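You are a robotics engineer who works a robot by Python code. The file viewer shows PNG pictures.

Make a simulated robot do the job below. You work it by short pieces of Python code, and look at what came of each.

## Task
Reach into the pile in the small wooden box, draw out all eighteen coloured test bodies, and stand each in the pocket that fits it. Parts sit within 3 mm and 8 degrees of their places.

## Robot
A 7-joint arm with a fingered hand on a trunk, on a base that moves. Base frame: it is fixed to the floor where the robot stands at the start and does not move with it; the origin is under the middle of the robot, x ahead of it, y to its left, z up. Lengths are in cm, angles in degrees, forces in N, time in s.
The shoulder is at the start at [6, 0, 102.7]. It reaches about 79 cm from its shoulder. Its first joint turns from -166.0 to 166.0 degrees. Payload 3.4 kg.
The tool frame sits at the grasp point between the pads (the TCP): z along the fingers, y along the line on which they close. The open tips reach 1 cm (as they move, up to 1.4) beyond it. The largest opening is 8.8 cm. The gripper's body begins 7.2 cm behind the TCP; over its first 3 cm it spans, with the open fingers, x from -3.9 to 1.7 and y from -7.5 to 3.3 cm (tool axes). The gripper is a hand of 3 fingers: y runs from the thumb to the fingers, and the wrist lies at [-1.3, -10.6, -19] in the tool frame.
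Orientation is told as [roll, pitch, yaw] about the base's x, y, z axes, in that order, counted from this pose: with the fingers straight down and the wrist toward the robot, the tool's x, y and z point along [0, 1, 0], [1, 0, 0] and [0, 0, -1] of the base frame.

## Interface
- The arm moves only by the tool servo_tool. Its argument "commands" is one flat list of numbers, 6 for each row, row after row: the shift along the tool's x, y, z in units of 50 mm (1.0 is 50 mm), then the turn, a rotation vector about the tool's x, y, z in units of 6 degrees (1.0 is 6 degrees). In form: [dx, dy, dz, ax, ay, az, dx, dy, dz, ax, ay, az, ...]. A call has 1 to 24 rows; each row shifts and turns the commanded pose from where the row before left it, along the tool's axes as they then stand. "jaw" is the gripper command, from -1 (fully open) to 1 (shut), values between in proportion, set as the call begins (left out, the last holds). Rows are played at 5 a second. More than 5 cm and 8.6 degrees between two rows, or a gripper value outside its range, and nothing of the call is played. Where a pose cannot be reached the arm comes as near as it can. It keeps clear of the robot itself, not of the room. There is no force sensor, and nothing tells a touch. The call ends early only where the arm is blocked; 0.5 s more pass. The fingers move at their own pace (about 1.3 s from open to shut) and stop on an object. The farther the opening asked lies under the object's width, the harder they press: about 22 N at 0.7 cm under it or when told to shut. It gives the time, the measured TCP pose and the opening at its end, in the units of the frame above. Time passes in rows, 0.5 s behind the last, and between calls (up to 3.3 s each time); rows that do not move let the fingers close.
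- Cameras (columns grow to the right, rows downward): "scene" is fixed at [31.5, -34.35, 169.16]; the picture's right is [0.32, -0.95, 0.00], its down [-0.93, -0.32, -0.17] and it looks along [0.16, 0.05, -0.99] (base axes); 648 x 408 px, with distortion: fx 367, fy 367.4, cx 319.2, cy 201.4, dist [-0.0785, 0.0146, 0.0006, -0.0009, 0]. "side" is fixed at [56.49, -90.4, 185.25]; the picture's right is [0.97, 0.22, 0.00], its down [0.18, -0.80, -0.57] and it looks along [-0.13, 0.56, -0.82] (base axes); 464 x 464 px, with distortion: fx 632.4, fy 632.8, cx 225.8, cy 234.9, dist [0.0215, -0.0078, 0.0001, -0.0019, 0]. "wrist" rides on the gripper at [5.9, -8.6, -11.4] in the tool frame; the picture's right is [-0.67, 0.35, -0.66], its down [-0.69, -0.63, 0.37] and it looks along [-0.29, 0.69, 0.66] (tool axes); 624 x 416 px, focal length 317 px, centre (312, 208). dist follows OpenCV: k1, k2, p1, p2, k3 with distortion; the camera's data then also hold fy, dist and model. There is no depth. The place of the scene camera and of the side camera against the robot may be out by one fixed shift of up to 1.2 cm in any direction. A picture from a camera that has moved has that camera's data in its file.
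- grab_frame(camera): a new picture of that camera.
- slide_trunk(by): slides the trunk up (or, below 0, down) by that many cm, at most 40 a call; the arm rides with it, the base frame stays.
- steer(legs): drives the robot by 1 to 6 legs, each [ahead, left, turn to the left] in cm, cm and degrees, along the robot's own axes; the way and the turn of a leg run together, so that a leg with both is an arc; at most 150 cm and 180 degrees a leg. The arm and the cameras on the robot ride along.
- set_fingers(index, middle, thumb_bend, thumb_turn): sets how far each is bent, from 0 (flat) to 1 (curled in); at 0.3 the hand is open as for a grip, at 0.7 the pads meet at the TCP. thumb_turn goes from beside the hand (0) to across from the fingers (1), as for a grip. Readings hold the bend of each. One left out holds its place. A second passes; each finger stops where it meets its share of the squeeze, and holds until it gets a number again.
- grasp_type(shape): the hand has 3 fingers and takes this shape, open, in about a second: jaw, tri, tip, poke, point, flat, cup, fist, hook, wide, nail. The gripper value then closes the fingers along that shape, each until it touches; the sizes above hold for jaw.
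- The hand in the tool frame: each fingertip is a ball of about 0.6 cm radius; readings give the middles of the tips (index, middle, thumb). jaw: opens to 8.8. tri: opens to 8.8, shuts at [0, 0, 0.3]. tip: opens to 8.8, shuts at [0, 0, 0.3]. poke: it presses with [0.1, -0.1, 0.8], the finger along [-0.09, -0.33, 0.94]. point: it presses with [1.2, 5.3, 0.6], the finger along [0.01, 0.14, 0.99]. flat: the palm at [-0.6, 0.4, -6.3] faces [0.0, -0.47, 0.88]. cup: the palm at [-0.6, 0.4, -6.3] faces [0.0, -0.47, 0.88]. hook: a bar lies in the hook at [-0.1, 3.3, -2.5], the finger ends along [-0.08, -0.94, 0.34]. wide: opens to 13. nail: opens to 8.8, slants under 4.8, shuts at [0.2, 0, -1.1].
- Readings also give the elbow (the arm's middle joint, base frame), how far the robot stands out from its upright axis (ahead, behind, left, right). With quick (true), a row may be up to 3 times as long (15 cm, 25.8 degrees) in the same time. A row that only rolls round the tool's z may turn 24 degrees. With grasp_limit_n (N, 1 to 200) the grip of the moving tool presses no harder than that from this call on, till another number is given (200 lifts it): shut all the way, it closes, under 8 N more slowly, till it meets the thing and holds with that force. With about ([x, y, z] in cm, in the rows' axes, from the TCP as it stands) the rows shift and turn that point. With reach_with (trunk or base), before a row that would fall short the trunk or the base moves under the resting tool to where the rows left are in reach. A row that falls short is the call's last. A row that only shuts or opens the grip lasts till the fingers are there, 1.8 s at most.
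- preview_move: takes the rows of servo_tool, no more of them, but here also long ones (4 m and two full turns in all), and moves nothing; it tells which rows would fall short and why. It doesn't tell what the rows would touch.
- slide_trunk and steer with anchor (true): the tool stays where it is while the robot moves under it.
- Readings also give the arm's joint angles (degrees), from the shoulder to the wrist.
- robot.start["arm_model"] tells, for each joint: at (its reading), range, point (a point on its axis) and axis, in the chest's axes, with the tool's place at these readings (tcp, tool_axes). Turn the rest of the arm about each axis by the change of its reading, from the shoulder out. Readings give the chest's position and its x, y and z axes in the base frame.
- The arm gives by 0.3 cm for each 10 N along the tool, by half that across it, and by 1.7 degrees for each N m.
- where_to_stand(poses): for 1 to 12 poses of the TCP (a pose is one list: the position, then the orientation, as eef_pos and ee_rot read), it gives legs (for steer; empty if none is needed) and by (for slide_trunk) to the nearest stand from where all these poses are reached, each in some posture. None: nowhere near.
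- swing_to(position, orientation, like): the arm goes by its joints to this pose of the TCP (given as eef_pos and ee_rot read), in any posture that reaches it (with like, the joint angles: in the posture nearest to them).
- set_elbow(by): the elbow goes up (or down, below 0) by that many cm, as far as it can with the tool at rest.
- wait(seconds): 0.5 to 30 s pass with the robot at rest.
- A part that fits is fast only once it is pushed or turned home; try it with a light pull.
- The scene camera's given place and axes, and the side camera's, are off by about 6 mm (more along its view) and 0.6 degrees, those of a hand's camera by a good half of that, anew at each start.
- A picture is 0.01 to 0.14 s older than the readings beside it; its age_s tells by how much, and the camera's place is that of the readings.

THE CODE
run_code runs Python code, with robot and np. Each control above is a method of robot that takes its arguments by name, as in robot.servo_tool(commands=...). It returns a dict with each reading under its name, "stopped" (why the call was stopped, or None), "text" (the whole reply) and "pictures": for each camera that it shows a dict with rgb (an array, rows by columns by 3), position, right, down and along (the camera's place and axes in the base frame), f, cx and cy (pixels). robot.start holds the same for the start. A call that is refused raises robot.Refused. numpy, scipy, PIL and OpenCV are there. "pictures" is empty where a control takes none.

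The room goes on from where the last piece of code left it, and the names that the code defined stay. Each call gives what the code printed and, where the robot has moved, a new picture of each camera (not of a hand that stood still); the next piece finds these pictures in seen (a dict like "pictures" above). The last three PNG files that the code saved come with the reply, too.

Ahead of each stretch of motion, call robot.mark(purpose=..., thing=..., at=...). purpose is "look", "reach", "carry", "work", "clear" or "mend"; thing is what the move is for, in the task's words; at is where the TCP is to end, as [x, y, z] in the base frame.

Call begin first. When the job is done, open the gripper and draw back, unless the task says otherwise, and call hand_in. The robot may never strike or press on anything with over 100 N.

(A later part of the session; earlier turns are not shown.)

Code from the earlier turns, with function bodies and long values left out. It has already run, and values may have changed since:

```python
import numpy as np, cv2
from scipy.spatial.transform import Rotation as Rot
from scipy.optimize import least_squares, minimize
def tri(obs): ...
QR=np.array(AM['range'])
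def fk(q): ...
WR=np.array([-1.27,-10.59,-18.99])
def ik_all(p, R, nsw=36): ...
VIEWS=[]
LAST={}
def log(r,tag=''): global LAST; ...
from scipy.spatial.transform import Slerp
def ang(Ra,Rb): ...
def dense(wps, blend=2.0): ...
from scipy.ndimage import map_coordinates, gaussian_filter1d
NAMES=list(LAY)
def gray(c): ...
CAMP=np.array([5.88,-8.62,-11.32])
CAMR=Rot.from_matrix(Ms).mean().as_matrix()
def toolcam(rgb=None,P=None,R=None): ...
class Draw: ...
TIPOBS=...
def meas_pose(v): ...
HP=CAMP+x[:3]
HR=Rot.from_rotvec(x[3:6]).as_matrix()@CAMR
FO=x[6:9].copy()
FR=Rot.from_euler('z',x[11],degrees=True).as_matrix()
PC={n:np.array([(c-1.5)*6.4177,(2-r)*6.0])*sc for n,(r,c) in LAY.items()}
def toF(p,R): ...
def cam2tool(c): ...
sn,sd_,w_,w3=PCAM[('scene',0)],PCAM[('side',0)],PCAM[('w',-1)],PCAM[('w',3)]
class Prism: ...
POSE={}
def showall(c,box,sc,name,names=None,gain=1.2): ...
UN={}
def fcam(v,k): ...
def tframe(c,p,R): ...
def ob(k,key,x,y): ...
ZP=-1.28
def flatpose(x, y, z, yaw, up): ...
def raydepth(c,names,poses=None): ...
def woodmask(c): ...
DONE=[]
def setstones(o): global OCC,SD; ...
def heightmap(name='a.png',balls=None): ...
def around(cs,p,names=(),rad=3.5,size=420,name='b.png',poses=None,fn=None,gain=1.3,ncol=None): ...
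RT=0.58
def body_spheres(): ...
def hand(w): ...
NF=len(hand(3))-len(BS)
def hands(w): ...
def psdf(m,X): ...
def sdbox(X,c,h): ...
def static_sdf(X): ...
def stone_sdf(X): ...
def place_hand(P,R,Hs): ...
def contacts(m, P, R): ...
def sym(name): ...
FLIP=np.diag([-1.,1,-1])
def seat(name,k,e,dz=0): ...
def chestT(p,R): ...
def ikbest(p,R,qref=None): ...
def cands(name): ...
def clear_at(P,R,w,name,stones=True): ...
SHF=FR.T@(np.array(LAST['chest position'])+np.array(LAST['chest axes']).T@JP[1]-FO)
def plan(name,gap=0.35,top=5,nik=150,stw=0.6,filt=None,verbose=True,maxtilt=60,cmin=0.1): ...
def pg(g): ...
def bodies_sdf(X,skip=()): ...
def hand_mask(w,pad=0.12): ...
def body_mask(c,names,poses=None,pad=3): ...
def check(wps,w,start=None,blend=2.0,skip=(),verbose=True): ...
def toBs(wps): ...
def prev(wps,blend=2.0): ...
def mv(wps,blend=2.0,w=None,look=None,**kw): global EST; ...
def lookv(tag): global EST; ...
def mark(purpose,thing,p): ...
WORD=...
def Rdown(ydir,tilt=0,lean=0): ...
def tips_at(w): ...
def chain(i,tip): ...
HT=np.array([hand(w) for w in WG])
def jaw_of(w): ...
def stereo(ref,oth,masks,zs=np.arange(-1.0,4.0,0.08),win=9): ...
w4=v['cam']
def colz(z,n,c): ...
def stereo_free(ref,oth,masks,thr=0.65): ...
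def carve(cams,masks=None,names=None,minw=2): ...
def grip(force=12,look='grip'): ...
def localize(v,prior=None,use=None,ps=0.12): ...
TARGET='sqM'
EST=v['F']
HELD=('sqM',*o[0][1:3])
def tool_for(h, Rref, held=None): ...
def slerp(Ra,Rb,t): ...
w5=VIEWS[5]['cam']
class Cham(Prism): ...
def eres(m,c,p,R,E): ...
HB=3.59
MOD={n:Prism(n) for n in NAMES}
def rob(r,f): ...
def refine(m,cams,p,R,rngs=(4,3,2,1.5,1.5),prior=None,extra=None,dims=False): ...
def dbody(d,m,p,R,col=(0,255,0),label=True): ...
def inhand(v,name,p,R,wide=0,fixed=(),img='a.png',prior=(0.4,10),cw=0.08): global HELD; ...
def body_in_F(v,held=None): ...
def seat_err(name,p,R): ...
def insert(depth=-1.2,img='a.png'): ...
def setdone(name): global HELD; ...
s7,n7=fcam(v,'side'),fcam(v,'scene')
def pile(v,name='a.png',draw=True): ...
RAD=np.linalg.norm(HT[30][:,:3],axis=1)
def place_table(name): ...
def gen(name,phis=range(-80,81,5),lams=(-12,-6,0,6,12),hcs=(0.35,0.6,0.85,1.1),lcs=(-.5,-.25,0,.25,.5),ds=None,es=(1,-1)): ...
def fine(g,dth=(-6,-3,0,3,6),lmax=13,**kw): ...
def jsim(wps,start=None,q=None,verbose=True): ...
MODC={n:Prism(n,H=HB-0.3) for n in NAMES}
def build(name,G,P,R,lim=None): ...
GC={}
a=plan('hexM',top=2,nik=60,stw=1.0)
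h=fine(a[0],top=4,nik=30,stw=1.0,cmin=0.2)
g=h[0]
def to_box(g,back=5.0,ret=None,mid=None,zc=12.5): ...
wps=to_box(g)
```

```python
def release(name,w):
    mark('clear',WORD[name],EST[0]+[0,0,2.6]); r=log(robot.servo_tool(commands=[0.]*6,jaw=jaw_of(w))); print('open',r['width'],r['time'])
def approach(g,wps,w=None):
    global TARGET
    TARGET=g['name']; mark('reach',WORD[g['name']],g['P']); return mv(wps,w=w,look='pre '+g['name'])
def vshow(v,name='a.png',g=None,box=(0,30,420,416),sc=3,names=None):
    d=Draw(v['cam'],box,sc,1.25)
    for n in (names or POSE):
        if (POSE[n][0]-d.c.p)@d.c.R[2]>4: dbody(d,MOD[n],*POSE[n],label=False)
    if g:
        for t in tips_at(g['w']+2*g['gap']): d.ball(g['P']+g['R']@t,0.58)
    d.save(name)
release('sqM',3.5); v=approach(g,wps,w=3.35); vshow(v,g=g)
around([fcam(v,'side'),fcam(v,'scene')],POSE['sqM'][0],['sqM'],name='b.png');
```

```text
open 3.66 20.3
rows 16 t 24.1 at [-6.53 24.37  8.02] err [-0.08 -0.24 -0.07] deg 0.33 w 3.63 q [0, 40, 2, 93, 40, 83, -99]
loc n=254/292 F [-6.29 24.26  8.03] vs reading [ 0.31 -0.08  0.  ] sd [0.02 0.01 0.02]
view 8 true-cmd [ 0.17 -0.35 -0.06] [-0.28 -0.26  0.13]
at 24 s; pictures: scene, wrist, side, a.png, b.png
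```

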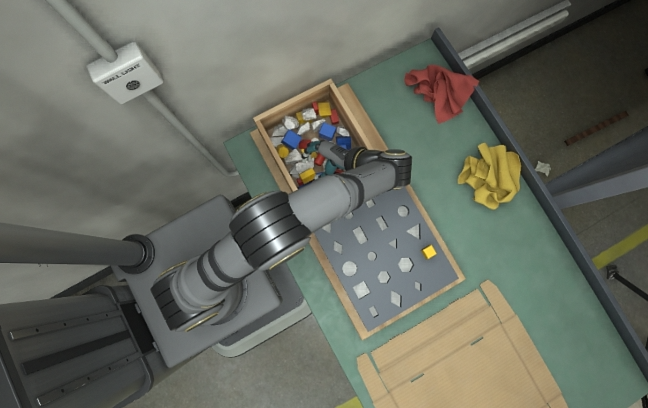

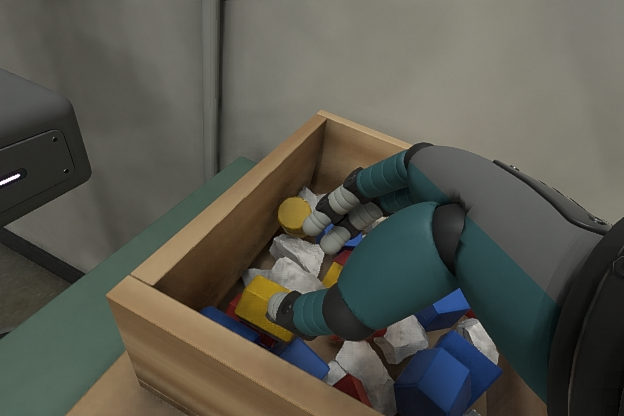

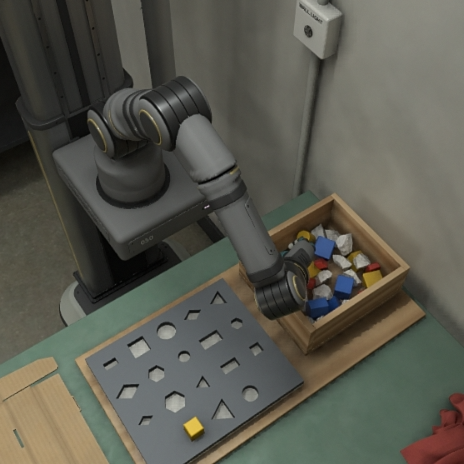

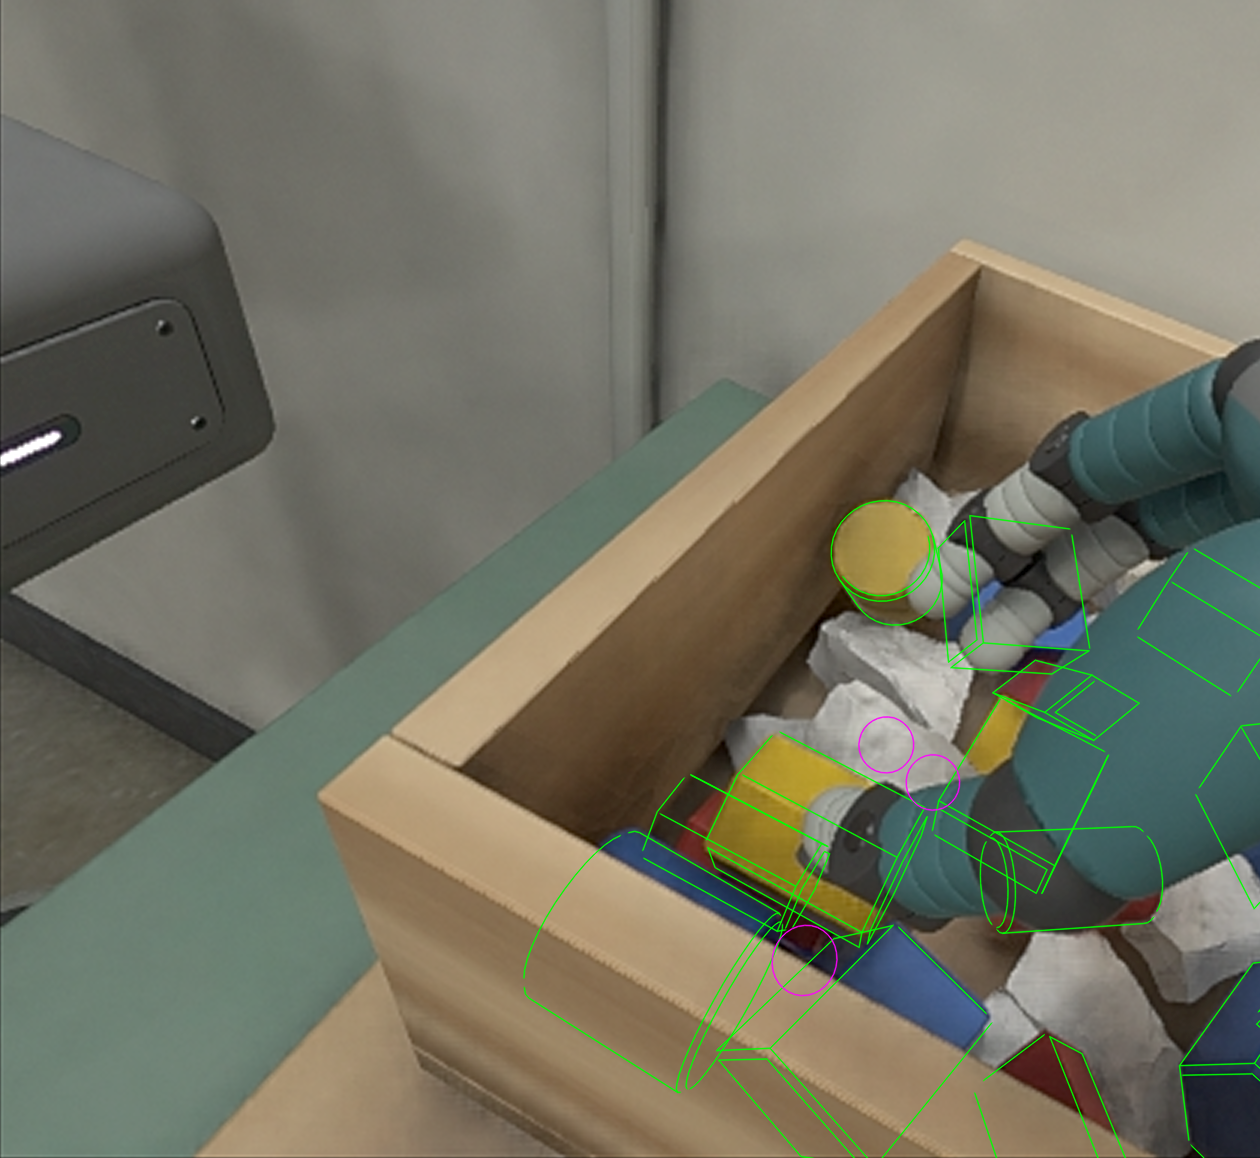

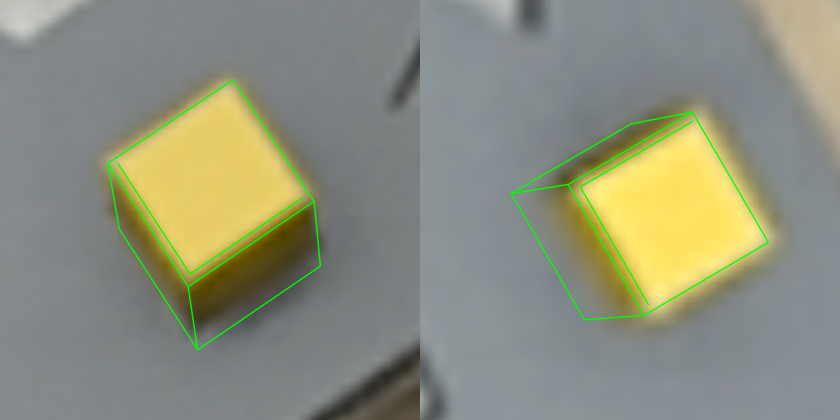

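```python
def jaw_of(w): return float(np.clip(1-2*w/8.8,-1,1))
w8=v['cam']; w8.poses={n:POSE[n] for n in POSE if n not in DONE}
for i in(3,4,5,8): VIEWS[i]['cam'].occ=VIEWS[i]['hm']
for n in('hexM','hexL','triL','rhL'):
    p,R,sc=refine(MOD[n],[w8,w5,w4,w3,s7,n7],*POSE[n],rngs=(2,1.5,1.2),prior=(0.15,3)); print(n,p-POSE[n][0],'%.1f'%ang(R,POSE[n][1]),sc); POSE[n]=(p,R)
def probe(X0,cs,zs=np.arange(-0.8,3.6,0.05),rad=0.45):
    # photo-consistency of a small level patch along the vertical through X0
    g_=np.linspace(-rad,rad,15); o=np.stack(np.meshgrid(g_,g_),-1).reshape(-1,2); out=[]
    for z in zs:
        X=np.c_[o+X0[:2],np.full(len(o),z)]; A=[]
        for c in cs:
            u=c.proj(X); a=map_coordinates(gray(c),[u[:,1],u[:,0]],order=1); a=a-a.mean(); A.append(a/(np.linalg.norm(a)+3))
        A=np.array(A); M=A@A.T; out.append((M.sum()-np.trace(M))/(len(cs)*(len(cs)-1)))
    out=np.array(out); return round(float(zs[out.argmax()]),2),round(float(out.max()),2)
for y in(27.8,27.3,26.8,26.4): print(y,[probe(np.array([x,y]),[w3,w4,w5,w8]) for x in(-7.5,-7,-6.5,-6,-5.5,-5)])
g=fine(g,top=3,nik=20,stw=1.0,cmin=0.2,gap=0.45)[0]
T=tips_at(3.63)@g['R'].T+g['P']; print(T)
def fn(d):
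    for t in T: d.ball(t,0.58)
around([w8,w5,w4,w3,s7,n7],POSE['hexM'][0]+[1,1,0],['hexM'],4,450,'a.png',fn=fn,ncol=3);
```

```text
hexM [-0.04  0.   -0.04] 2.2 [(54, 244), (10, 59), (21, 50), (104, 131), (174, 245), (133, 245)]
hexL [-0.03 -0.01  0.08] 0.3 [(193, 210), (0, 0), (0, 0), (263, 281), (179, 225), (211, 279)]
triL [-0.02 -0.02  0.05] 0.3 [(106, 198), (4, 4), (21, 34), (139, 202), (44, 289), (93, 285)]
rhL [-0.    0.   -0.07] 0.3 [(29, 217), (3, 11), (3, 6), (150, 239), (36, 245), (63, 239)]
27.8 [(2.45, 0.91), (0.45, 0.62), (0.85, 0.62), (2.25, 0.78), (1.9, 0.64), (1.6, 0.62)]
27.3 [(2.3, 0.81), (2.35, 0.6), (1.75, 0.63), (3.0, 0.53), (1.85, 0.48), (1.55, 0.72)]
26.8 [(2.15, 0.85), (2.25, 0.79), (2.5, 0.85), (2.5, 0.61), (1.4, 0.52), (2.0, 0.73)]
26.4 [(2.55, 0.75), (2.65, 0.8), (2.75, 0.88), (2.9, 0.65), (0.55, 0.6), (0.55, 0.76)]
hexM s-0.30 G [-6.0, -60.0, 6.0, 1.1, 0.54] w2.62 ang [14.0, 29.0] clr [ 0.29  0.45 -0.22] pc0.61 dz0.00 tilt33 ydir93>109 [-3, 47, -1, 93, 43, 79, -104] [54, 47, -1, 105, 59, 78, 132]
hexM s-0.31 G [-3.0, -57.0, 12.0, 1.23, 0.54] w2.63 ang [17.0, 33.0] clr [ 0.59  0.74 -0.32] pc0.59 dz0.00 tilt35 ydir96>-13 [-5, 50, -2, 88, 41, 83, -101] [-2, 35, 0, 128, 77, -55, -94]
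hexM s-0.38 G [-3.0, -63.0, 9.0, 1.1, 0.54] w2.62 ang [14.0, 29.0] clr [ 0.29  0.48 -0.2 ] pc0.49 dz0.00 tilt30 ydir94>109 [-3, 45, -1, 95, 44, 77, -107] [54, 48, -2, 105, 61, 79, 128]
[[-7.05 26.95  3.37]
 [-5.86 27.16  2.64]
 [-6.41 22.18  2.67]]
at 24 s; pictures: a.png
```

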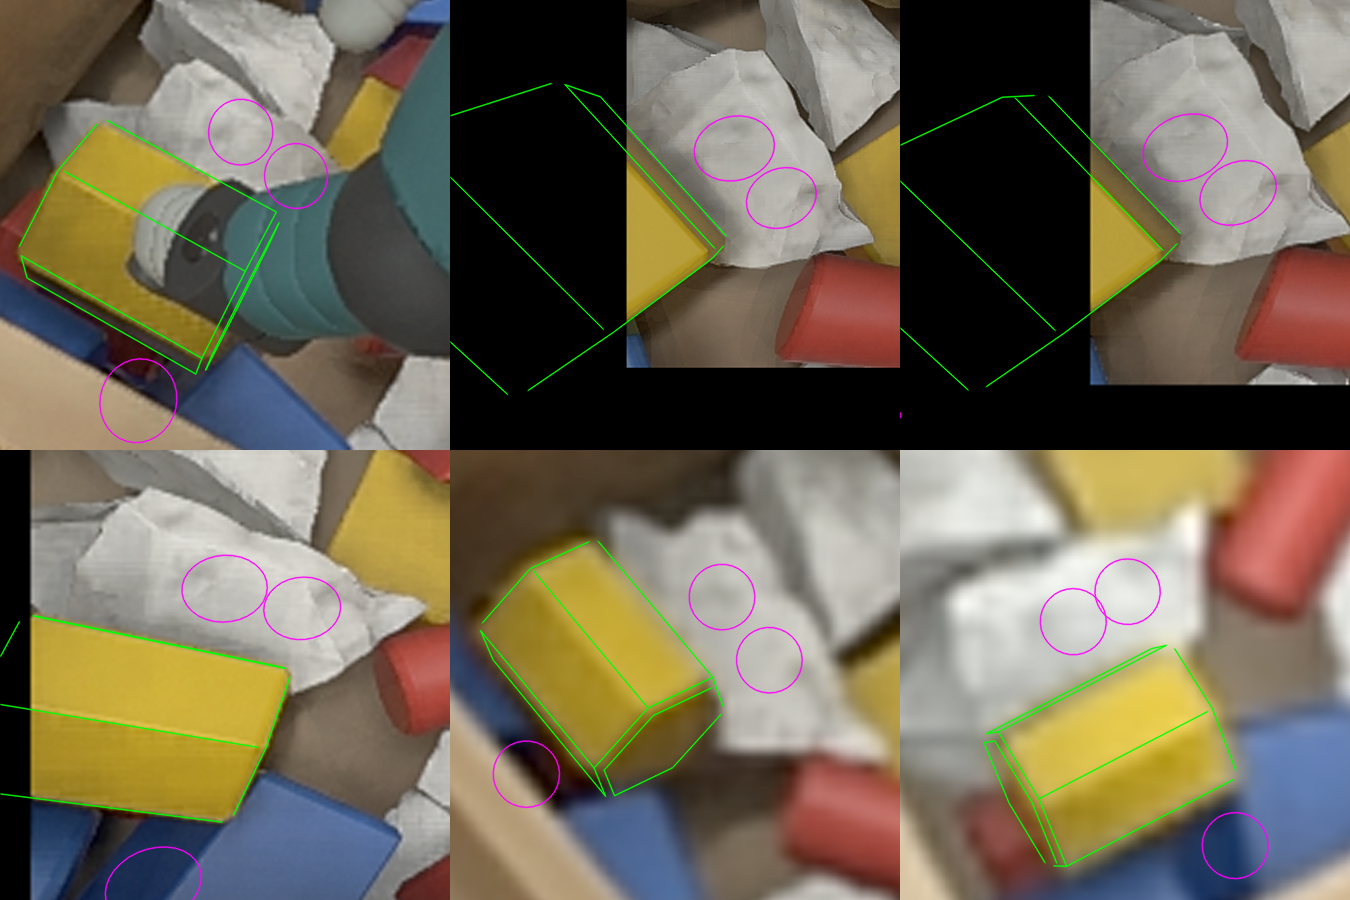

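```python
def make(g,th=None,ph=None,la=None,hc=None,lc=None,gap=None,a=None,quiet=False):
    n=g['name']; G=g['G'].copy()
    for i,x in zip((0,2,3,4,5),(th,ph,la,hc,lc)):
        if x is not None: G[i]=x
    _,P,R=gen(n,ds=[G[0]],es=(1,),phis=[G[2]],lams=[G[3]],hcs=[G[4]],lcs=[G[5]]); P,w,an,C,y=contacts(MODC[n],P,R)
    # carry the symmetry choice over to the newest pose estimate
    p,Rb=POSE[n]; T=min([Rb@F@Sy for F in(np.eye(3),FLIP) for Sy in sym(n)],key=lambda A:ang(A,g['T']))
    if MOD[n].kind=='cir':
        ax=T[:,2]; T=Rot.align_vectors([ax],[g['T'][:,2]])[0].as_matrix()@g['T']
    h=dict(g); h.update(G=G,P=T@P[0]+p,R=T@R[0],T=T,w=w[0],gap=g['gap'] if gap is None else gap,Pb=P[0],Rb=R[0])
    if a is not None: h['a']=np.array(a)/np.linalg.norm(a)
    low=(C[0,:,2]+HB/2-RT).min(); dz=max(0,-ZP+0.12-low); Sy=sym(n)[g['k']]; h.update(dz=dz,Pp=Sy@P[0]+np.r_[PC[n],ZP+HB/2+dz],Rp=Sy@R[0])
    s=np.array([0,.6,1.2,2,3,4.5]); c=np.array(clear_at(h['P']+s[:,None]*h['a'],np.repeat(h['R'][None],6,0),np.full(6,h['w']+2*h['gap']),n))
    if not quiet: print('G',G[[0,2,3,4,5]],'w%.2f'%w[0],'ang',an[0].round(),'contacts(lat,ax)',C[0][:,1:].round(2).tolist() if G[0]<45 else C[0][:,[0,2]].round(2).tolist(),'clr',c.min(1),'dz%.2f'%dz,'tips z',(tips_at(w[0])@h['R'].T+h['P'])[:,2])
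    return h
def carry(g,held=None,start=None,h=0.9,Rref=None,zc=None,mids=None,lift=3.0,yc=13):
    P,R=start or EST; held=held or HELD; Ph,Rh=tool_for(h,g['Rp'] if Rref is None else Rref,held)
    p1=P+g['a']*1.2; p2=P+g['a']*lift; zc=zc or 11.6
    if mids is None: mids=[(np.array([p2[0]*0.8-0.4,max(p2[1]-3,22.5),zc-1]),slerp(R,Rh,0.08)),(np.array([p2[0]*.5+Ph[0]*.5,max(yc,Ph[1]+3),zc]),slerp(R,Rh,0.45))]
    return [(p1,R,1.5),(p2,R,3.0)]+mids+[(Ph+[0,0,3.0],Rh),(Ph,Rh,2.2)]
def trycarry(g,wps=None,q=None,**kw):
    global HELD
    n=g['name']; keep=HELD; HELD=(n,g['R'].T@(POSE[n][0]-g['P']),g['R'].T@g['T']); st=(g['P'],g['R'])
    try: wps=wps or carry(g,start=st,**kw); check(wps,g['w'],start=st); jsim(wps,st,g['qa'] if q is None else q)
    finally: HELD=keep
    return wps
g=make(g,th=-4,ph=-59,la=8,hc=0.88,lc=0.45,gap=0.45)
wps=[(g['P']+g['a']*2,g['R'],3),(g['P'],g['R'],1.3)]; check(wps,3.63,skip=['hexM']); print(g['a'])
for k in range(6):
    g2=dict(g,k=k); g2=make(g2,quiet=True); print(k,'ydir %.0f'%np.degrees(np.arctan2(g2['Rp'][1,1],g2['Rp'][0,1])),'rot %.0f'%ang(g2['R'],g2['Rp'])); trycarry(g2,q=np.array(LAST['joint angles']))
```

```text
G [ -4.   -59.     8.     0.88   0.45] w2.64 ang [12. 12.  4.] contacts(lat,ax) [[0.41, 0.22], [-0.31, 1.44], [0.87, 0.9]] clr [ 0.33  0.26 -0.43] dz0.00 tips z [3.27 2.52 2.61]
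{'static': '0.32@11/20 s21', 'bodies': '0.26@19/20 s2', 'stones': '-0.42@19/20 s1'}
[0. 0. 1.]
0 ydir -11 rot 131
{'static': '0.31@5/105 s21', 'bodies': '0.32@0/105 s2', 'stones': '-0.14@0/105 s1', 'held': [0.5, 2.2, 1.8, 1.5, 0.8, 0.7, 1.3, 2.2, 3.6, 4.9, 6.6, 6.9, 6.4, 5.9, 5.5, 5.1, 4.6, 4.3, 3.8, 2.0, 0.9]}
jsim step 25 travel [48, 83, 47, 52, 147, 95, 193] end [-2, 32, 0, 131, -107, 57, 88] margin 10
1 ydir 49 rot 101
{'static': '-0.22@87/90 s73', 'bodies': '0.31@0/90 s2', 'stones': '-0.15@0/90 s1', 'held': [0.5, 2.2, 1.9, 1.2, 0.6, 1.0, 2.0, 3.7, 5.8, 7.0, 6.4, 5.8, 5.3, 4.8, 4.3, 3.7, 1.9, 0.9]}
jsim step 999 travel [113, 55, 105, 53, 46, 59, 68] end [17, -2, -5, 144, 75, 27, -164] margin 3
2 ydir 109 rot 94
{'static': '0.32@5/85 s21', 'bodies': '0.31@0/85 s2', 'stones': '-0.15@0/85 s1', 'held': [0.5, 2.2, 2.0, 1.0, 0.6, 1.4, 2.8, 4.6, 7.0, 6.7, 6.1, 5.4, 4.9, 4.4, 3.7, 1.9, 0.9]}
jsim step 37 travel [117, 107, 98, 43, 77, 42, 82] end [111, 85, 72, 107, -20, 58, -170] margin 0
3 ydir 169 rot 113
{'static': '0.31@5/95 s21', 'bodies': '0.31@0/95 s2', 'stones': '-0.15@0/95 s1', 'held': [0.5, 2.2, 1.9, 1.0, 0.8, 1.0, 2.3, 3.7, 5.4, 7.2, 6.9, 6.3, 5.7, 5.2, 4.7, 4.3, 3.8, 1.9, 0.9]}
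jsim step 999 travel [109, 101, 180, 38, 201, 268, 204] end [39, 61, 2, 62, -157, -115, -43] margin 0
4 ydir -131 rot 148
{'static': '0.31@5/115 s21', 'bodies': '0.32@0/115 s2', 'stones': '-0.14@0/115 s1', 'held': [0.5, 2.2, 1.9, 1.3, 1.0, 1.2, 1.4, 2.3, 3.2, 4.3, 5.4, 6.8, 7.1, 6.6, 6.2, 5.7, 5.3, 5.0, 4.6, 4.3, 3.8, 2.0, 0.9]}
jsim step 999 travel [32, 30, 37, 24, 32, 39, 55] end [32, 61, 40, 70, 9, 115, -141] margin 0
5 ydir -71 rot 171
{'static': '0.32@5/130 s21', 'bodies': '0.32@0/130 s2', 'stones': '-0.14@0/130 s1', 'held': [0.5, 2.2, 2.1, 1.6, 1.2, 1.1, 1.0, 1.2, 1.5, 2.3, 3.5, 4.4, 5.6, 7.0, 7.1, 6.6, 6.2, 5.8, 5.4, 5.1, 4.7, 4.4, 4.2, 3.8, 2.0, 0.9]}
jsim step 9 travel [22, 78, 21, 47, 90, 60, 172] end [-1, 57, -6, 79, -47, 87, 67] margin 28
at 24 s; pictures: none, as the robot has not moved
```

```python
def fkF(q):
    p,R,_,_=fk(q); c=np.array(LAST['chest position']); Rc=np.array(LAST['chest axes']).T; return toF(c+Rc@p,Rc@R)
def iknear(p,R,q,w3=0.15):
    a,b,c,Rc=chestT(p,R); qs,el=ik_all(a,b,180)
    return qs[(np.linalg.norm(qs-q,axis=1)+w3*np.abs(qs[:,2])).argmin()] if len(qs) else None
def jpath(A,Bp,qa,qb,up=10,n=10,d4=0,pw=1.0):
    qa=iknear(*A,qa,0); qb=iknear(*Bp,qb,0); ea=fkF(qa); eb=fkF(qb); out=[]
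    for s in np.linspace(0,1,n+1)[1:]:
        q=qa+s*(qb-qa); b=np.sin(np.pi*s**pw); q[1]-=up*b; q[3]+=d4*b; p,R=fkF(q)
        out.append((p+(1-s)*(A[0]-ea[0])+s*(Bp[0]-eb[0]),slerp(A[1]@ea[1].T,Bp[1]@eb[1].T,s)@R))
    return out
def path_clear(wps,w,start,held=None,skip=()):
    pts_=[start]+list(wps); P=[];R=[]
    for a,b in zip(pts_[:-1],pts_[1:]):
        s=np.linspace(0,1,4)[1:]; P.append(a[0]+s[:,None]*(b[0]-a[0])); R.append(Slerp([0,1],Rot.from_matrix([a[1],b[1]]))(s).as_matrix())
    P=np.vstack(P);R=np.vstack(R); Hs=hands(np.full(len(P),w)); X=place_hand(P,R,Hs); sk=tuple(skip)+((held[0],) if held else ())
    c=(np.minimum(static_sdf(X),bodies_sdf(X,sk))-Hs[...,3]).min(1)
    if held:
        m=MOD[held[0]]; Vh=np.vstack([m.V,(m.V[:m.n]+m.V[m.n:])/2])@held[2].T+held[1]; Xh=np.einsum('kij,vj->kvi',R,Vh)+P[:,None]; c=np.minimum(c,np.minimum(static_sdf(Xh),bodies_sdf(Xh,sk)).min(1))
    return c,P
def transit(A,Bp,qa,qb,w,held=None,need=1.6):
    best=None
    for up in(0,4,8,12,16,20,25,30,36):
        for d4 in(0,-10,10):
            for pw in(0.7,1,1.4):
                wp=jpath(A,Bp,qa,qb,up,10,d4,pw); c,P=path_clear(wp,w,A,held); lim=np.minimum(need,np.minimum(c[0],c[-1])*0.9+0*c); L=np.linalg.norm(np.diff(P,axis=0),axis=1).sum()
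                cost=L+60*np.clip(lim-c,0,9).max()+10*np.clip(need-c[3:-3],0,9).max()
                if best is None or cost<best[0]: best=(cost,wp,up,d4,pw,c.min(),L,P[:,2].max())
    print('transit up,d4,pw',best[2:5],'clear %.1f len %.0f zmax %.1f'%best[5:]); return best[1]
def carry(g,held=None,start=None,h=0.9,Rref=None,lift=7.0,qa=None,qb=None,above=3.0):
    P,R=start or EST; held=held or HELD; Ph,Rh=tool_for(h,g['Rp'] if Rref is None else Rref,held); qa=np.array(LAST['joint angles']) if qa is None else qa
    p1=P+g['a']*1.2; p2=P+g['a']*3.5; p3=p2+[0,0,lift-3.5]; Bp=(Ph+[0,0,above],Rh); qb=g['qb'] if qb is None else qb
    return [(p1,R,1.5),(p2,R,3.0),(p3,R)]+transit((p3,R),Bp,qa,qb,g['w'],held)+[(Ph,Rh,2.2)]
g=make(g,th=-3.5,lc=0.38); wps=trycarry(g,q=np.array(LAST['joint angles'])); print(np.array([w[0] for w in wps]))
dn=[(g['P']+g['a']*2,g['R'],3),(g['P'],g['R'],1.3)]; prev(dn+wps)
```

```text
G [ -3.5  -59.     8.     0.88   0.38] w2.65 ang [11. 11.  9.] contacts(lat,ax) [[0.35, 0.22], [-0.36, 1.44], [0.78, 0.9]] clr [ 0.23  0.24 -0.47] dz0.00 tips z [3.22 2.47 2.52]
transit up,d4,pw (8, 10, 1.4) clear 2.1 len 33 zmax 14.3
{'static': '0.34@0/210 s21', 'bodies': '0.28@0/210 s2', 'stones': '-0.18@0/210 s1', 'held': [0.5, 2.1, 2.1, 2.2, 2.4, 2.2, 2.2, 2.3, 2.3, 2.4, 2.8, 3.2, 3.5, 3.8, 4.0, 4.3, 4.6, 5.0, 5.3, 5.7, 5.9, 5.9, 6.0, 6.3, 6.7, 7.2, 8.0, 8.8, 9.0, 9.0, 9.0, 8.5, 7.9, 7.3, 6.7, 6.1, 5.5, 5.0, 4.4, 3.8, 2.0, 0.9]}
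jsim step 7 travel [79, 36, 41, 29, 17, 27, 246] end [55, 43, 2, 107, 57, 77, 135] margin 28
[[-6.57 24.63  4.17]
 [-6.57 24.63  6.47]
 [-6.57 24.63  9.97]
 [-6.82 22.42 11.03]
 [-6.89 20.63 12.27]
 [-6.52 18.94 13.39]
 [-5.69 17.03 14.12]
 [-4.57 14.6  14.27]
 [-3.4  11.47 13.76]
 [-2.49  7.62 12.59]
 [-2.13  3.2  10.88]
 [-2.51 -1.5   8.81]
 [-3.74 -6.08  6.64]
 [-3.74 -6.08  3.64]]
every row is in reach
at 24 s; pictures: scene, wrist, side
```

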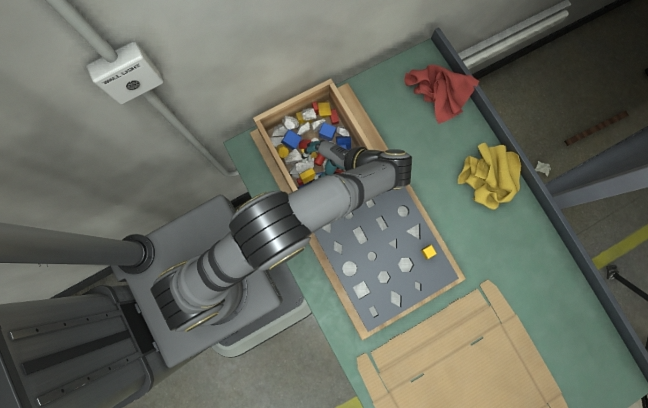

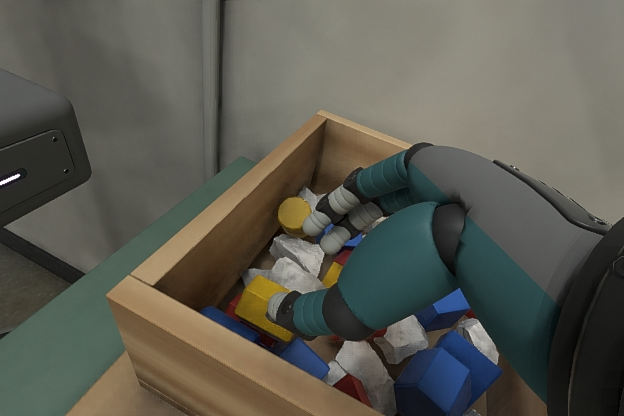

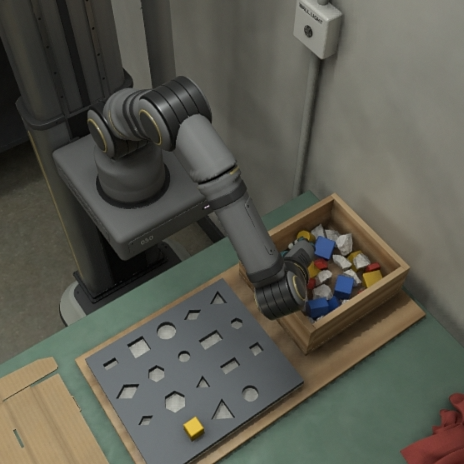

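```python
d=Draw(toolcam(v['pics']['wrist']['rgb'],HP,HR),(240,130,560,416),3,1.6)
for s in hand(v['width'])[:NF]: d.ball(s[:3],s[3],(0,255,0))
d.save('a.png')
Hs=hands([3.63]); X=place_hand(g['P'][None],g['R'][None],Hs); c=(static_sdf(X)-Hs[...,3])[0]; o=np.argsort(c)[:6]; print([(int(i),round(float(c[i]),2),Hs[0,i].round(1).tolist()) for i in o])
```

```text
[(21, 0.31, [0.0, -3.1, -4.1, 0.9]), (27, 0.51, [-0.0, -2.6, -4.8, 1.2]), (22, 0.53, [0.0, -3.0, -3.2, 0.9]), (39, 0.53, [-2.2, -3.6, -10.1, 1.9]), (23, 0.74, [0.0, -2.9, -2.3, 0.8]), (26, 0.84, [-0.1, -2.1, -5.5, 1.4])]
at 24 s; pictures: a.png
```

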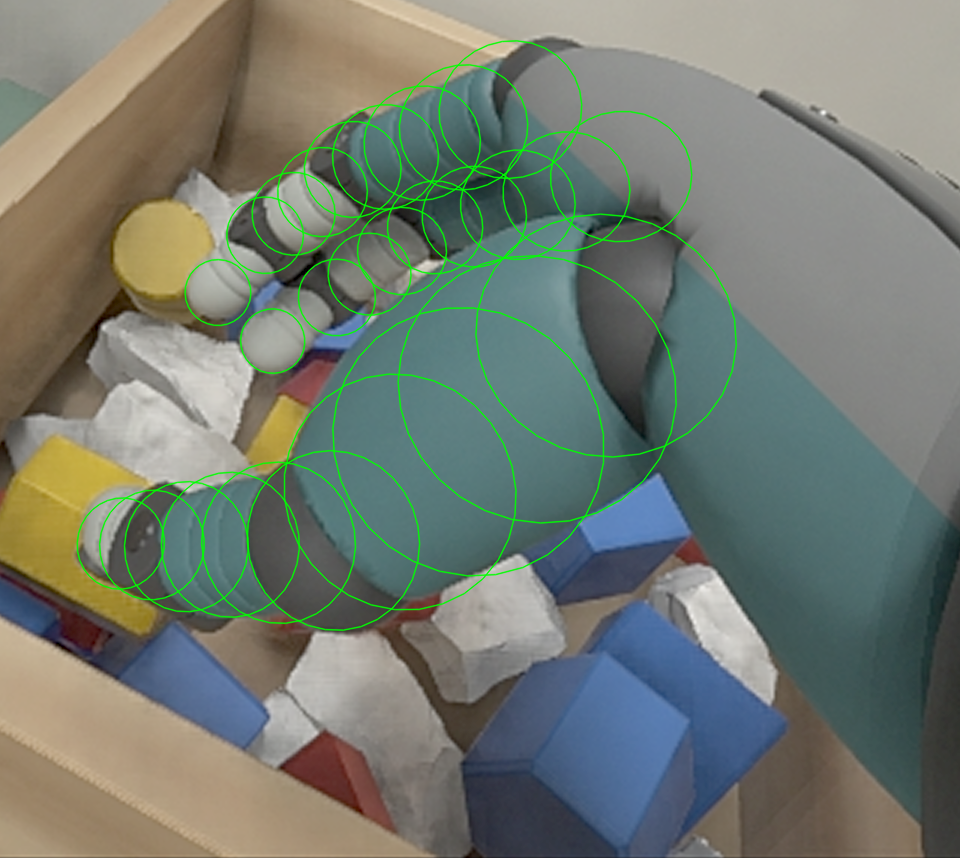

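```python
def descend(g,look=True):
    wps=[(g['P']+g['a']*2.2,g['R'],2.5),(g['P'],g['R'],1.3)]; check(wps,LAST['width'],skip=[g['name']],blend=1.5)
    v=mv(wps,blend=1.5,look='at '+g['name']); print('off plan',g['R'].T@(EST[0]-g['P']),'%.1f deg'%ang(EST[1],g['R'])); tshow(v,g['name']); return v
def tshow(v,n,name='a.png'):
    def fn(d):
        for t in v['tips']: d.ball(v['F'][0]+v['F'][1]@t,0.58)
    around([v['cam'],fcam(v,'side'),fcam(v,'scene')],POSE[n][0],[n],4.2,520,name,fn=fn,gain=1.5); print('tips',v['tips'].tolist())
v=descend(g)
```

```text
{'static': '0.31@11/20 s21', 'bodies': '0.25@19/20 s2', 'stones': '-0.47@19/20 s1'}
rows 4 t 25.5 at [-6.55 24.83  3.42] err [0.02 0.2  0.45] deg 0.82 w 3.67 q [0, 48, 4, 91, 41, 80, -103]
loc n=149/219 F [-6.36 24.67  3.29] vs reading [ 0.27 -0.11 -0.14] sd [0.02 0.02 0.02]
view 9 true-cmd [ 0.19 -0.16 -0.13] [-0.23 -0.06  0.01]
off plan [-0.01  0.06 -0.38] 0.6 deg
tips [[0.52, 2.38, 0.27], [-0.79, 2.29, 0.18], [0.0, -2.35, 0.23]]
at 25 s; pictures: scene, wrist, side, a.png
```

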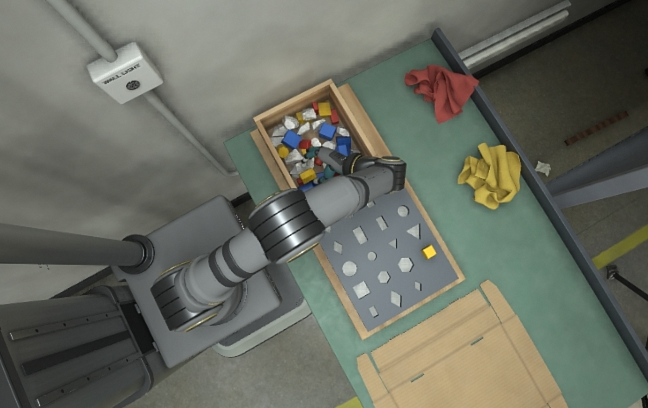

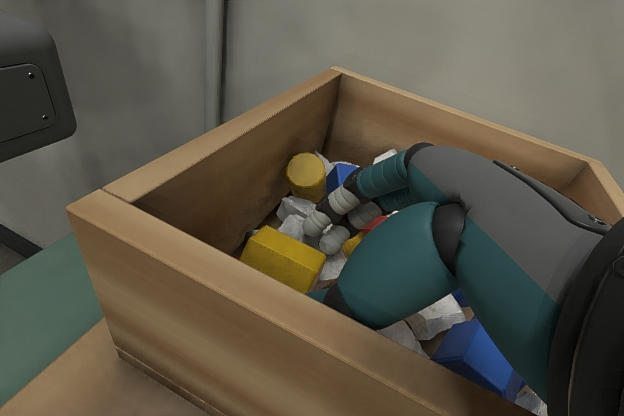

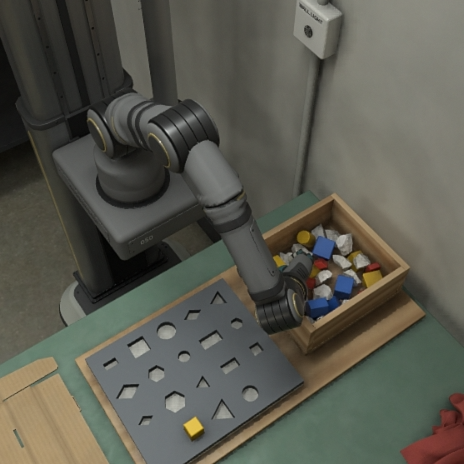

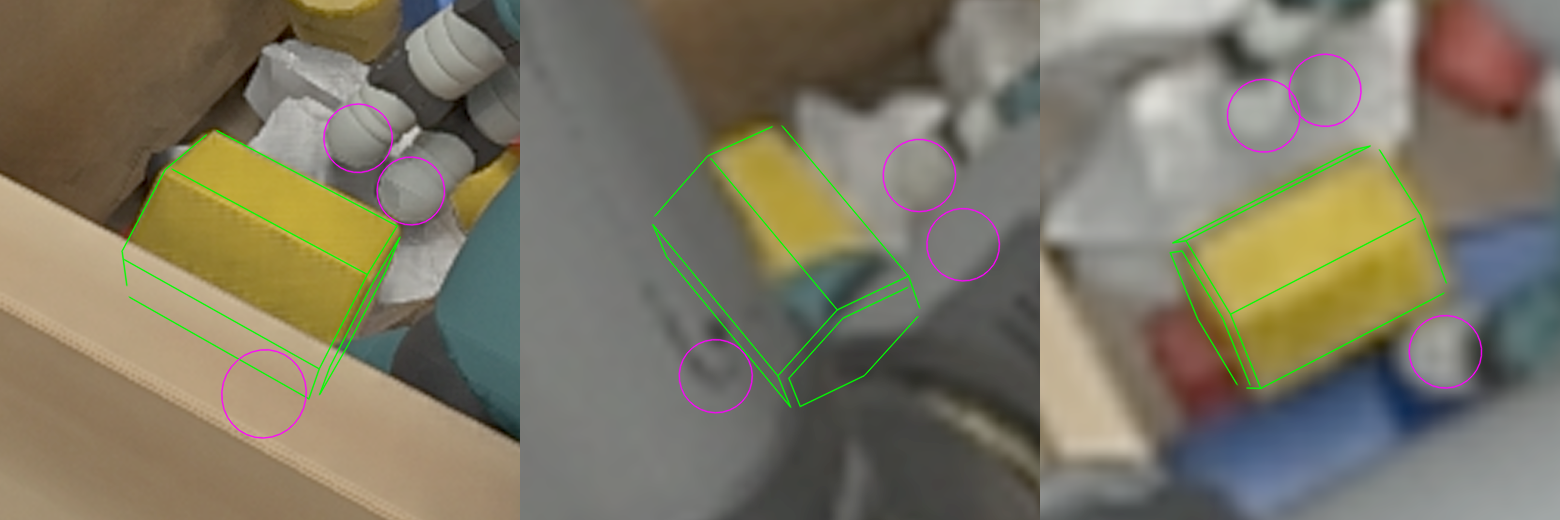

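```python
r=log(robot.servo_tool(commands=[0.]*6,jaw=jaw_of(3.0),grasp_limit_n=8)); print(r['width']); v=lookv('narrow hexM'); print('off plan',g['R'].T@(EST[0]-g['P']),'%.1f deg'%ang(EST[1],g['R'])); tshow(v,'hexM')
```

```text
3.09
loc n=201/240 F [-6.35 24.62  3.26] vs reading [ 0.28 -0.2  -0.13] sd [0.02 0.01 0.02]
view 10 true-cmd [ 0.01 -0.05 -0.03] [ 0.06 -0.05 -0.06]
off plan [-0.02  0.01 -0.36] 0.6 deg
tips [[0.49, 2.13, 0.42], [-0.97, 2.03, 0.3], [-0.04, -2.31, 0.12]]
at 27 s; pictures: scene, wrist, side, a.png
```

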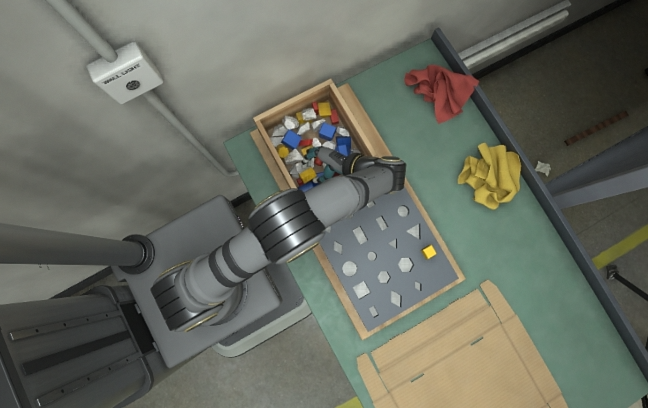

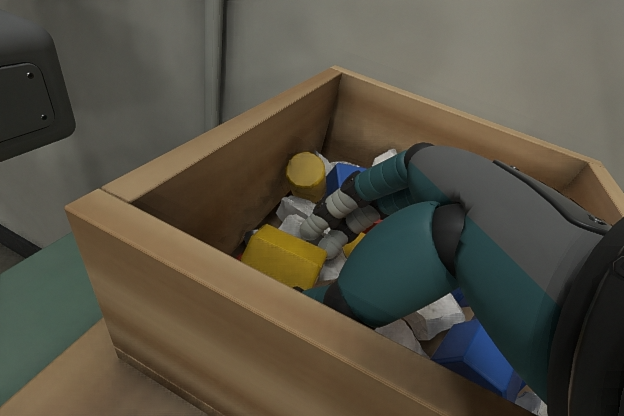

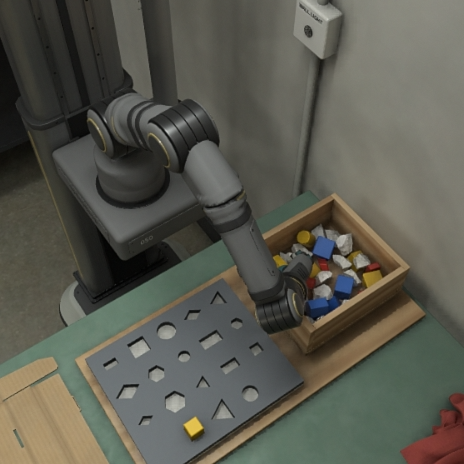

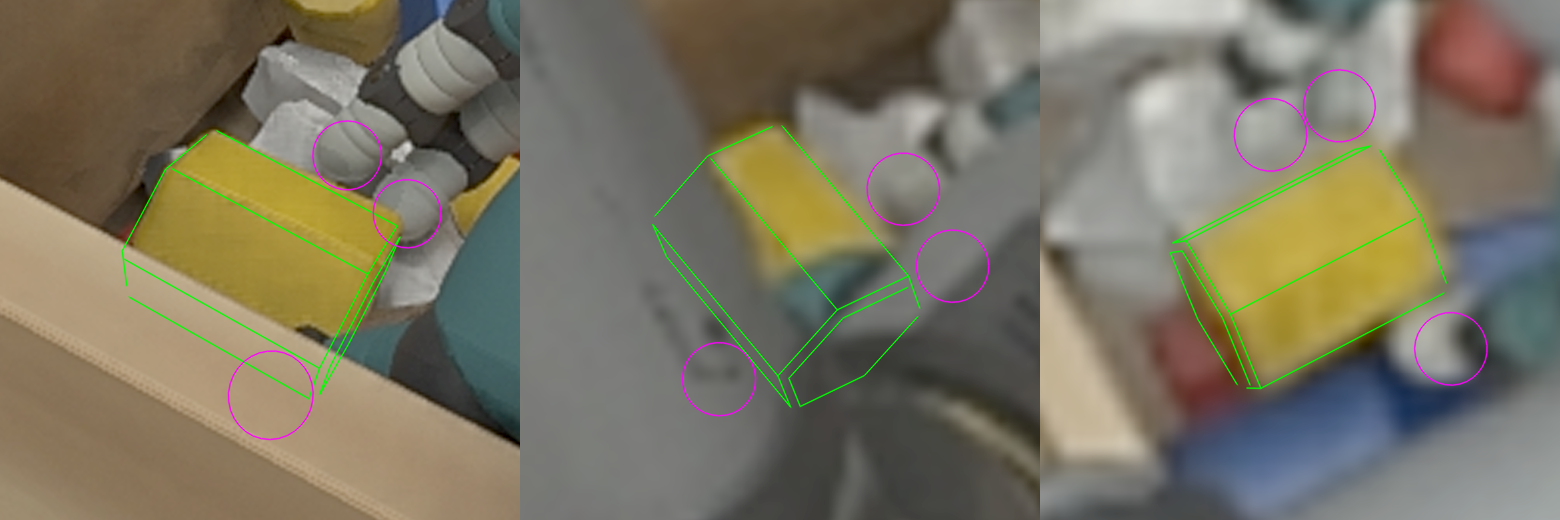

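```python
def grasp(g,force=8,wide=15):
    n=g['name']; v=grip(force); p,R=POSE[n][0],g['T']; inhand(v,n,EST[1].T@(p-EST[0]),EST[1].T@R,wide=wide,cw=0.5,prior=(0.3,12)); gripinfo(v); return v
def gripinfo(v=None):
    n,p,R=HELD; T=(tips_at(LAST['width'])-p)@R; print('tips in body',T.round(2).tolist(),'axis in tool',R[:,2])
v=grasp(g)
```

```text
grip t 28.3 w 2.17 [[0.49, 1.57, 0.36], [-0.87, 1.6, 0.29], [-0.03, -1.76, 0.32]] [0.61, 0.61, 0.6, 1.0]
loc n=68/93 F [-6.81 24.85  3.38] vs reading [-0.07 -0.03  0.05] sd [0.04 0.05 0.04]
view 11 true-cmd [-0.46  0.23  0.12] [ 0.02  0.1  -0.06]
inhand [0.53 0.24 1.25] shift [ 0.47  0.43 -0.  ] rot [ 8.49 -0.21  1.41] [(111, 243)] gaps [-0.54 -0.51  0.07]
tips in body [[1.47, 0.76, 0.5], [1.54, 0.04, 1.71], [-1.93, 0.6, 0.95]] axis in tool [-0.85 -0.02 -0.52]
at 28 s; pictures: scene, wrist, side, a.png
```

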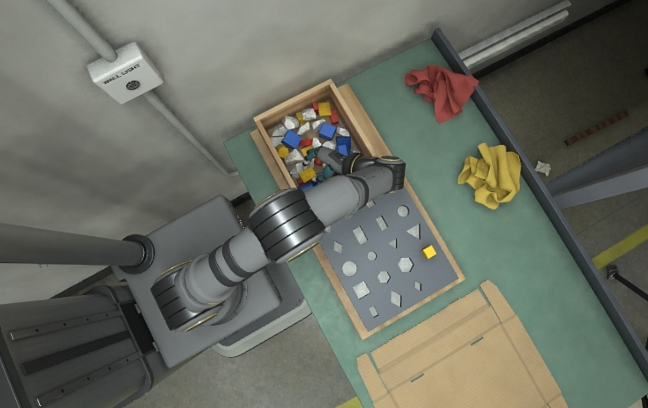

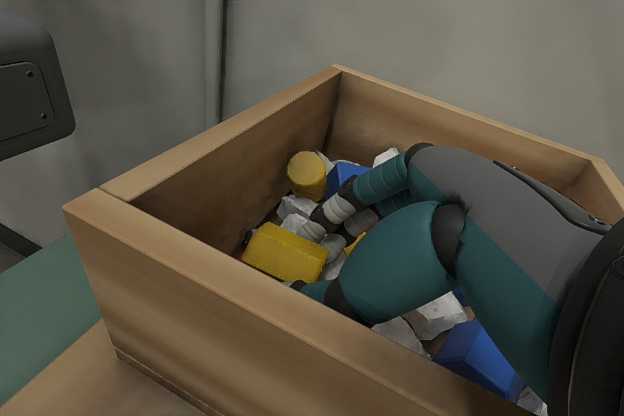

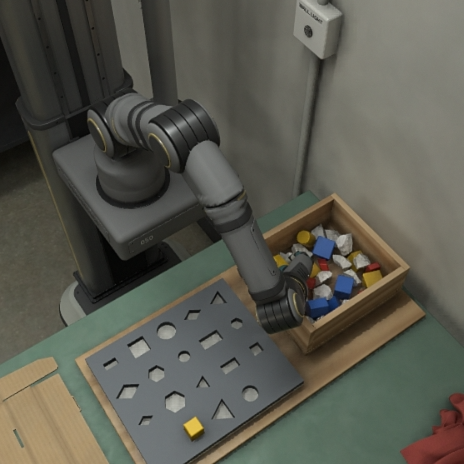

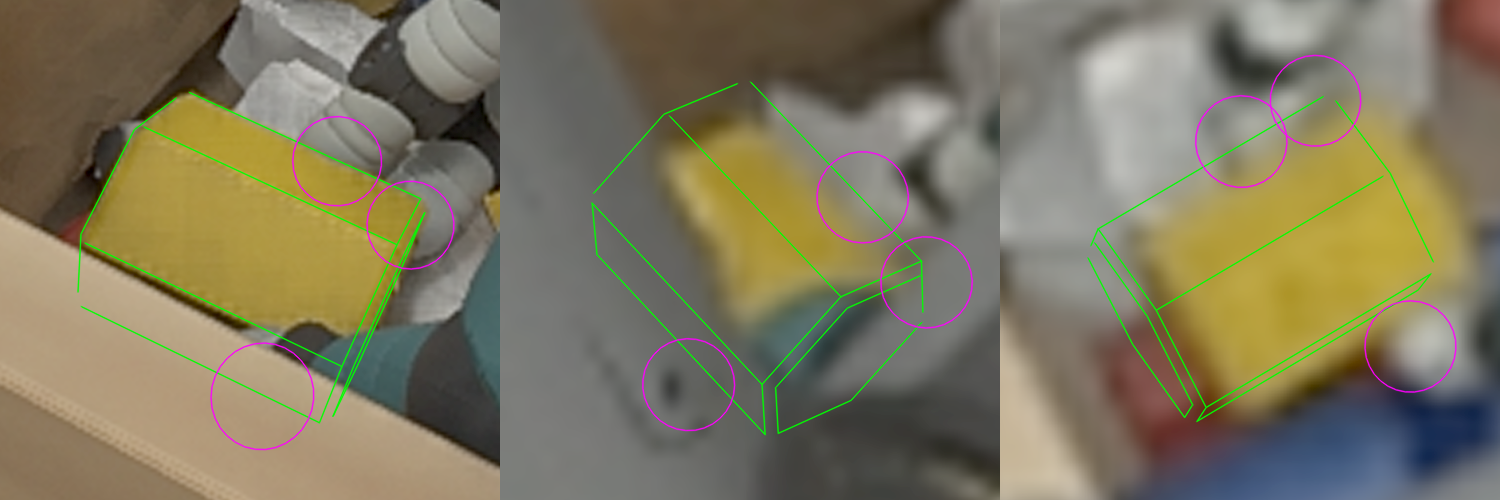

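```python
_loc=localize
def localize2(v):
    import io,contextlib
    mp=toF(*meas_pose(v)); best=None; pri=[None]+([v['cmd']] if 'cmd' in v else [])+[mp]
    for pr in pri:
        with contextlib.redirect_stdout(io.StringIO()) as f: _loc(v,pr,ps=0.18)
        if best is None or v['ngood']>best[0]*1.08: best=(v['ngood'],{k:v[k] for k in('cam','hm','F','ngood','sd')},f.getvalue())
    v.update(best[1]); v['cam'].occ=v['hm']; print(best[2].strip()); return v['cam']
localize=localize2
localize(v); EST=v['F']
def recal(idx=None,apply=True):
    global HP,HR,FO,FR,EST,SHF
    vs=[u for u in VIEWS if 'cam' in u and u.get('ngood',999)>70 and not u.get('skipcal')]
    def res(x):
        hp=CAMP+x[:3]; hR=Rot.from_rotvec(x[3:6]).as_matrix()@CAMR; O=x[6:9]; Rp=Rot.from_euler('xyz',x[9:12],degrees=True).as_matrix(); s=x[12]
        r=[x[:3]/0.2,np.degrees(x[3:6])/0.25,x[9:11]/0.1,[(s-1)/0.004]]
        for u in vs:
            p,R=meas_pose(u); c=u['cam']; Rt=Rp@c.R.T@hR; pt=O+Rp@(c.p*s)-Rt@hp
            r+=[(pt-p)/0.1,np.degrees(Rot.from_matrix(Rt@R.T).as_rotvec())/0.15]
        tc_=toolcam(None,hp,hR)
        for t,uv in TIPOBS: r.append((tc_.proj(t)-uv)/1.0)
        return np.concatenate(r)
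    o=least_squares(res,np.r_[np.zeros(6),FO,0,0,-42.5,1],loss='soft_l1'); x=o.x; sd=np.sqrt(np.diag(np.linalg.inv(o.jac.T@o.jac)))
    print('he',x[:3],np.degrees(x[3:6]),'F',x[6:12],'s %.4f'%x[12],'sd',sd[:3]); rr=o.fun[9:9+6*len(vs)].reshape(-1,6); print('rms',np.sqrt((rr**2).mean(0))*[.1,.1,.1,.15,.15,.15],o.fun[9+6*len(vs):])
    if apply:
        HP=CAMP+x[:3]; HR=Rot.from_rotvec(x[3:6]).as_matrix()@CAMR; FR=Rot.from_euler('xyz',x[9:12],degrees=True).as_matrix(); FO=x[6:9]+FR@np.array([0,15,15])*(x[12]-1)
        for u in VIEWS:
            if 'cam' in u: u['F']=cam2tool(u['cam'])
        EST=VIEWS[-1]['F']
    return rr
TIPOBS+=[(np.array([0.51,2.11,0.29]),np.array([200+(442.5)/4-.5,130+404.5/4-.5])),(np.array([-0.91,2.2,0.26]),np.array([200+(517.5)/4-.5,130+469.5/4-.5]))]
print(recal()*[.1,.1,.1,.15,.15,.15])
p,R=POSE['hexM'][0],g['T']; inhand(v,'hexM',EST[1].T@(p-EST[0]),EST[1].T@R,wide=15,cw=0.5,prior=(0.3,12),fixed=['scene']); gripinfo()
```

```text
loc n=191/241 F [-6.39 24.69  3.15] vs reading [ 0.35 -0.19 -0.18] sd [0.02 0.01 0.02]
he [ 0.12 -0.06 -0.11] [ 0.24  0.51 -0.02] F [ 39.91 -47.9   79.38   0.04   0.02 -42.39] s 0.9979 sd [0.04 0.04 0.05]
rms [0.05 0.05 0.05 0.05 0.05 0.05] [-1.01  1.25 -0.09 -0.2   1.01 -2.93 -0.01 -0.   -0.21 -0.19]
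[[-0.04 -0.01  0.04  0.01 -0.06 -0.01]
 [ 0.05  0.08  0.    0.04 -0.02  0.02]
 [-0.06  0.    0.06 -0.04 -0.01  0.01]
 [-0.08 -0.02  0.03 -0.02  0.05  0.04]
 [ 0.08  0.01  0.02  0.02 -0.08 -0.11]
 [ 0.02 -0.03 -0.01  0.11 -0.05  0.06]
 [ 0.01  0.1  -0.04 -0.02 -0.04  0.  ]
 [ 0.03  0.02  0.   -0.01  0.04 -0.02]
 [ 0.05 -0.    0.07 -0.06  0.02 -0.02]
 [-0.    0.02 -0.05 -0.08  0.07  0.02]
 [-0.05 -0.06 -0.05  0.03  0.03  0.  ]
 [ 0.   -0.1  -0.1  -0.03  0.05  0.09]]
inhand [0.6  0.09 1.08] shift [ 0.02  0.19 -0.08] rot [ 8.81 -0.13  1.35] [(106, 243), (110, 245)] gaps [-0.4  -0.38 -0.07]
tips in body [[1.6, 0.58, 0.47], [1.67, -0.14, 1.69], [-1.8, 0.41, 0.91]] axis in tool [-0.85 -0.01 -0.52]
at 28 s; pictures: a.png
```

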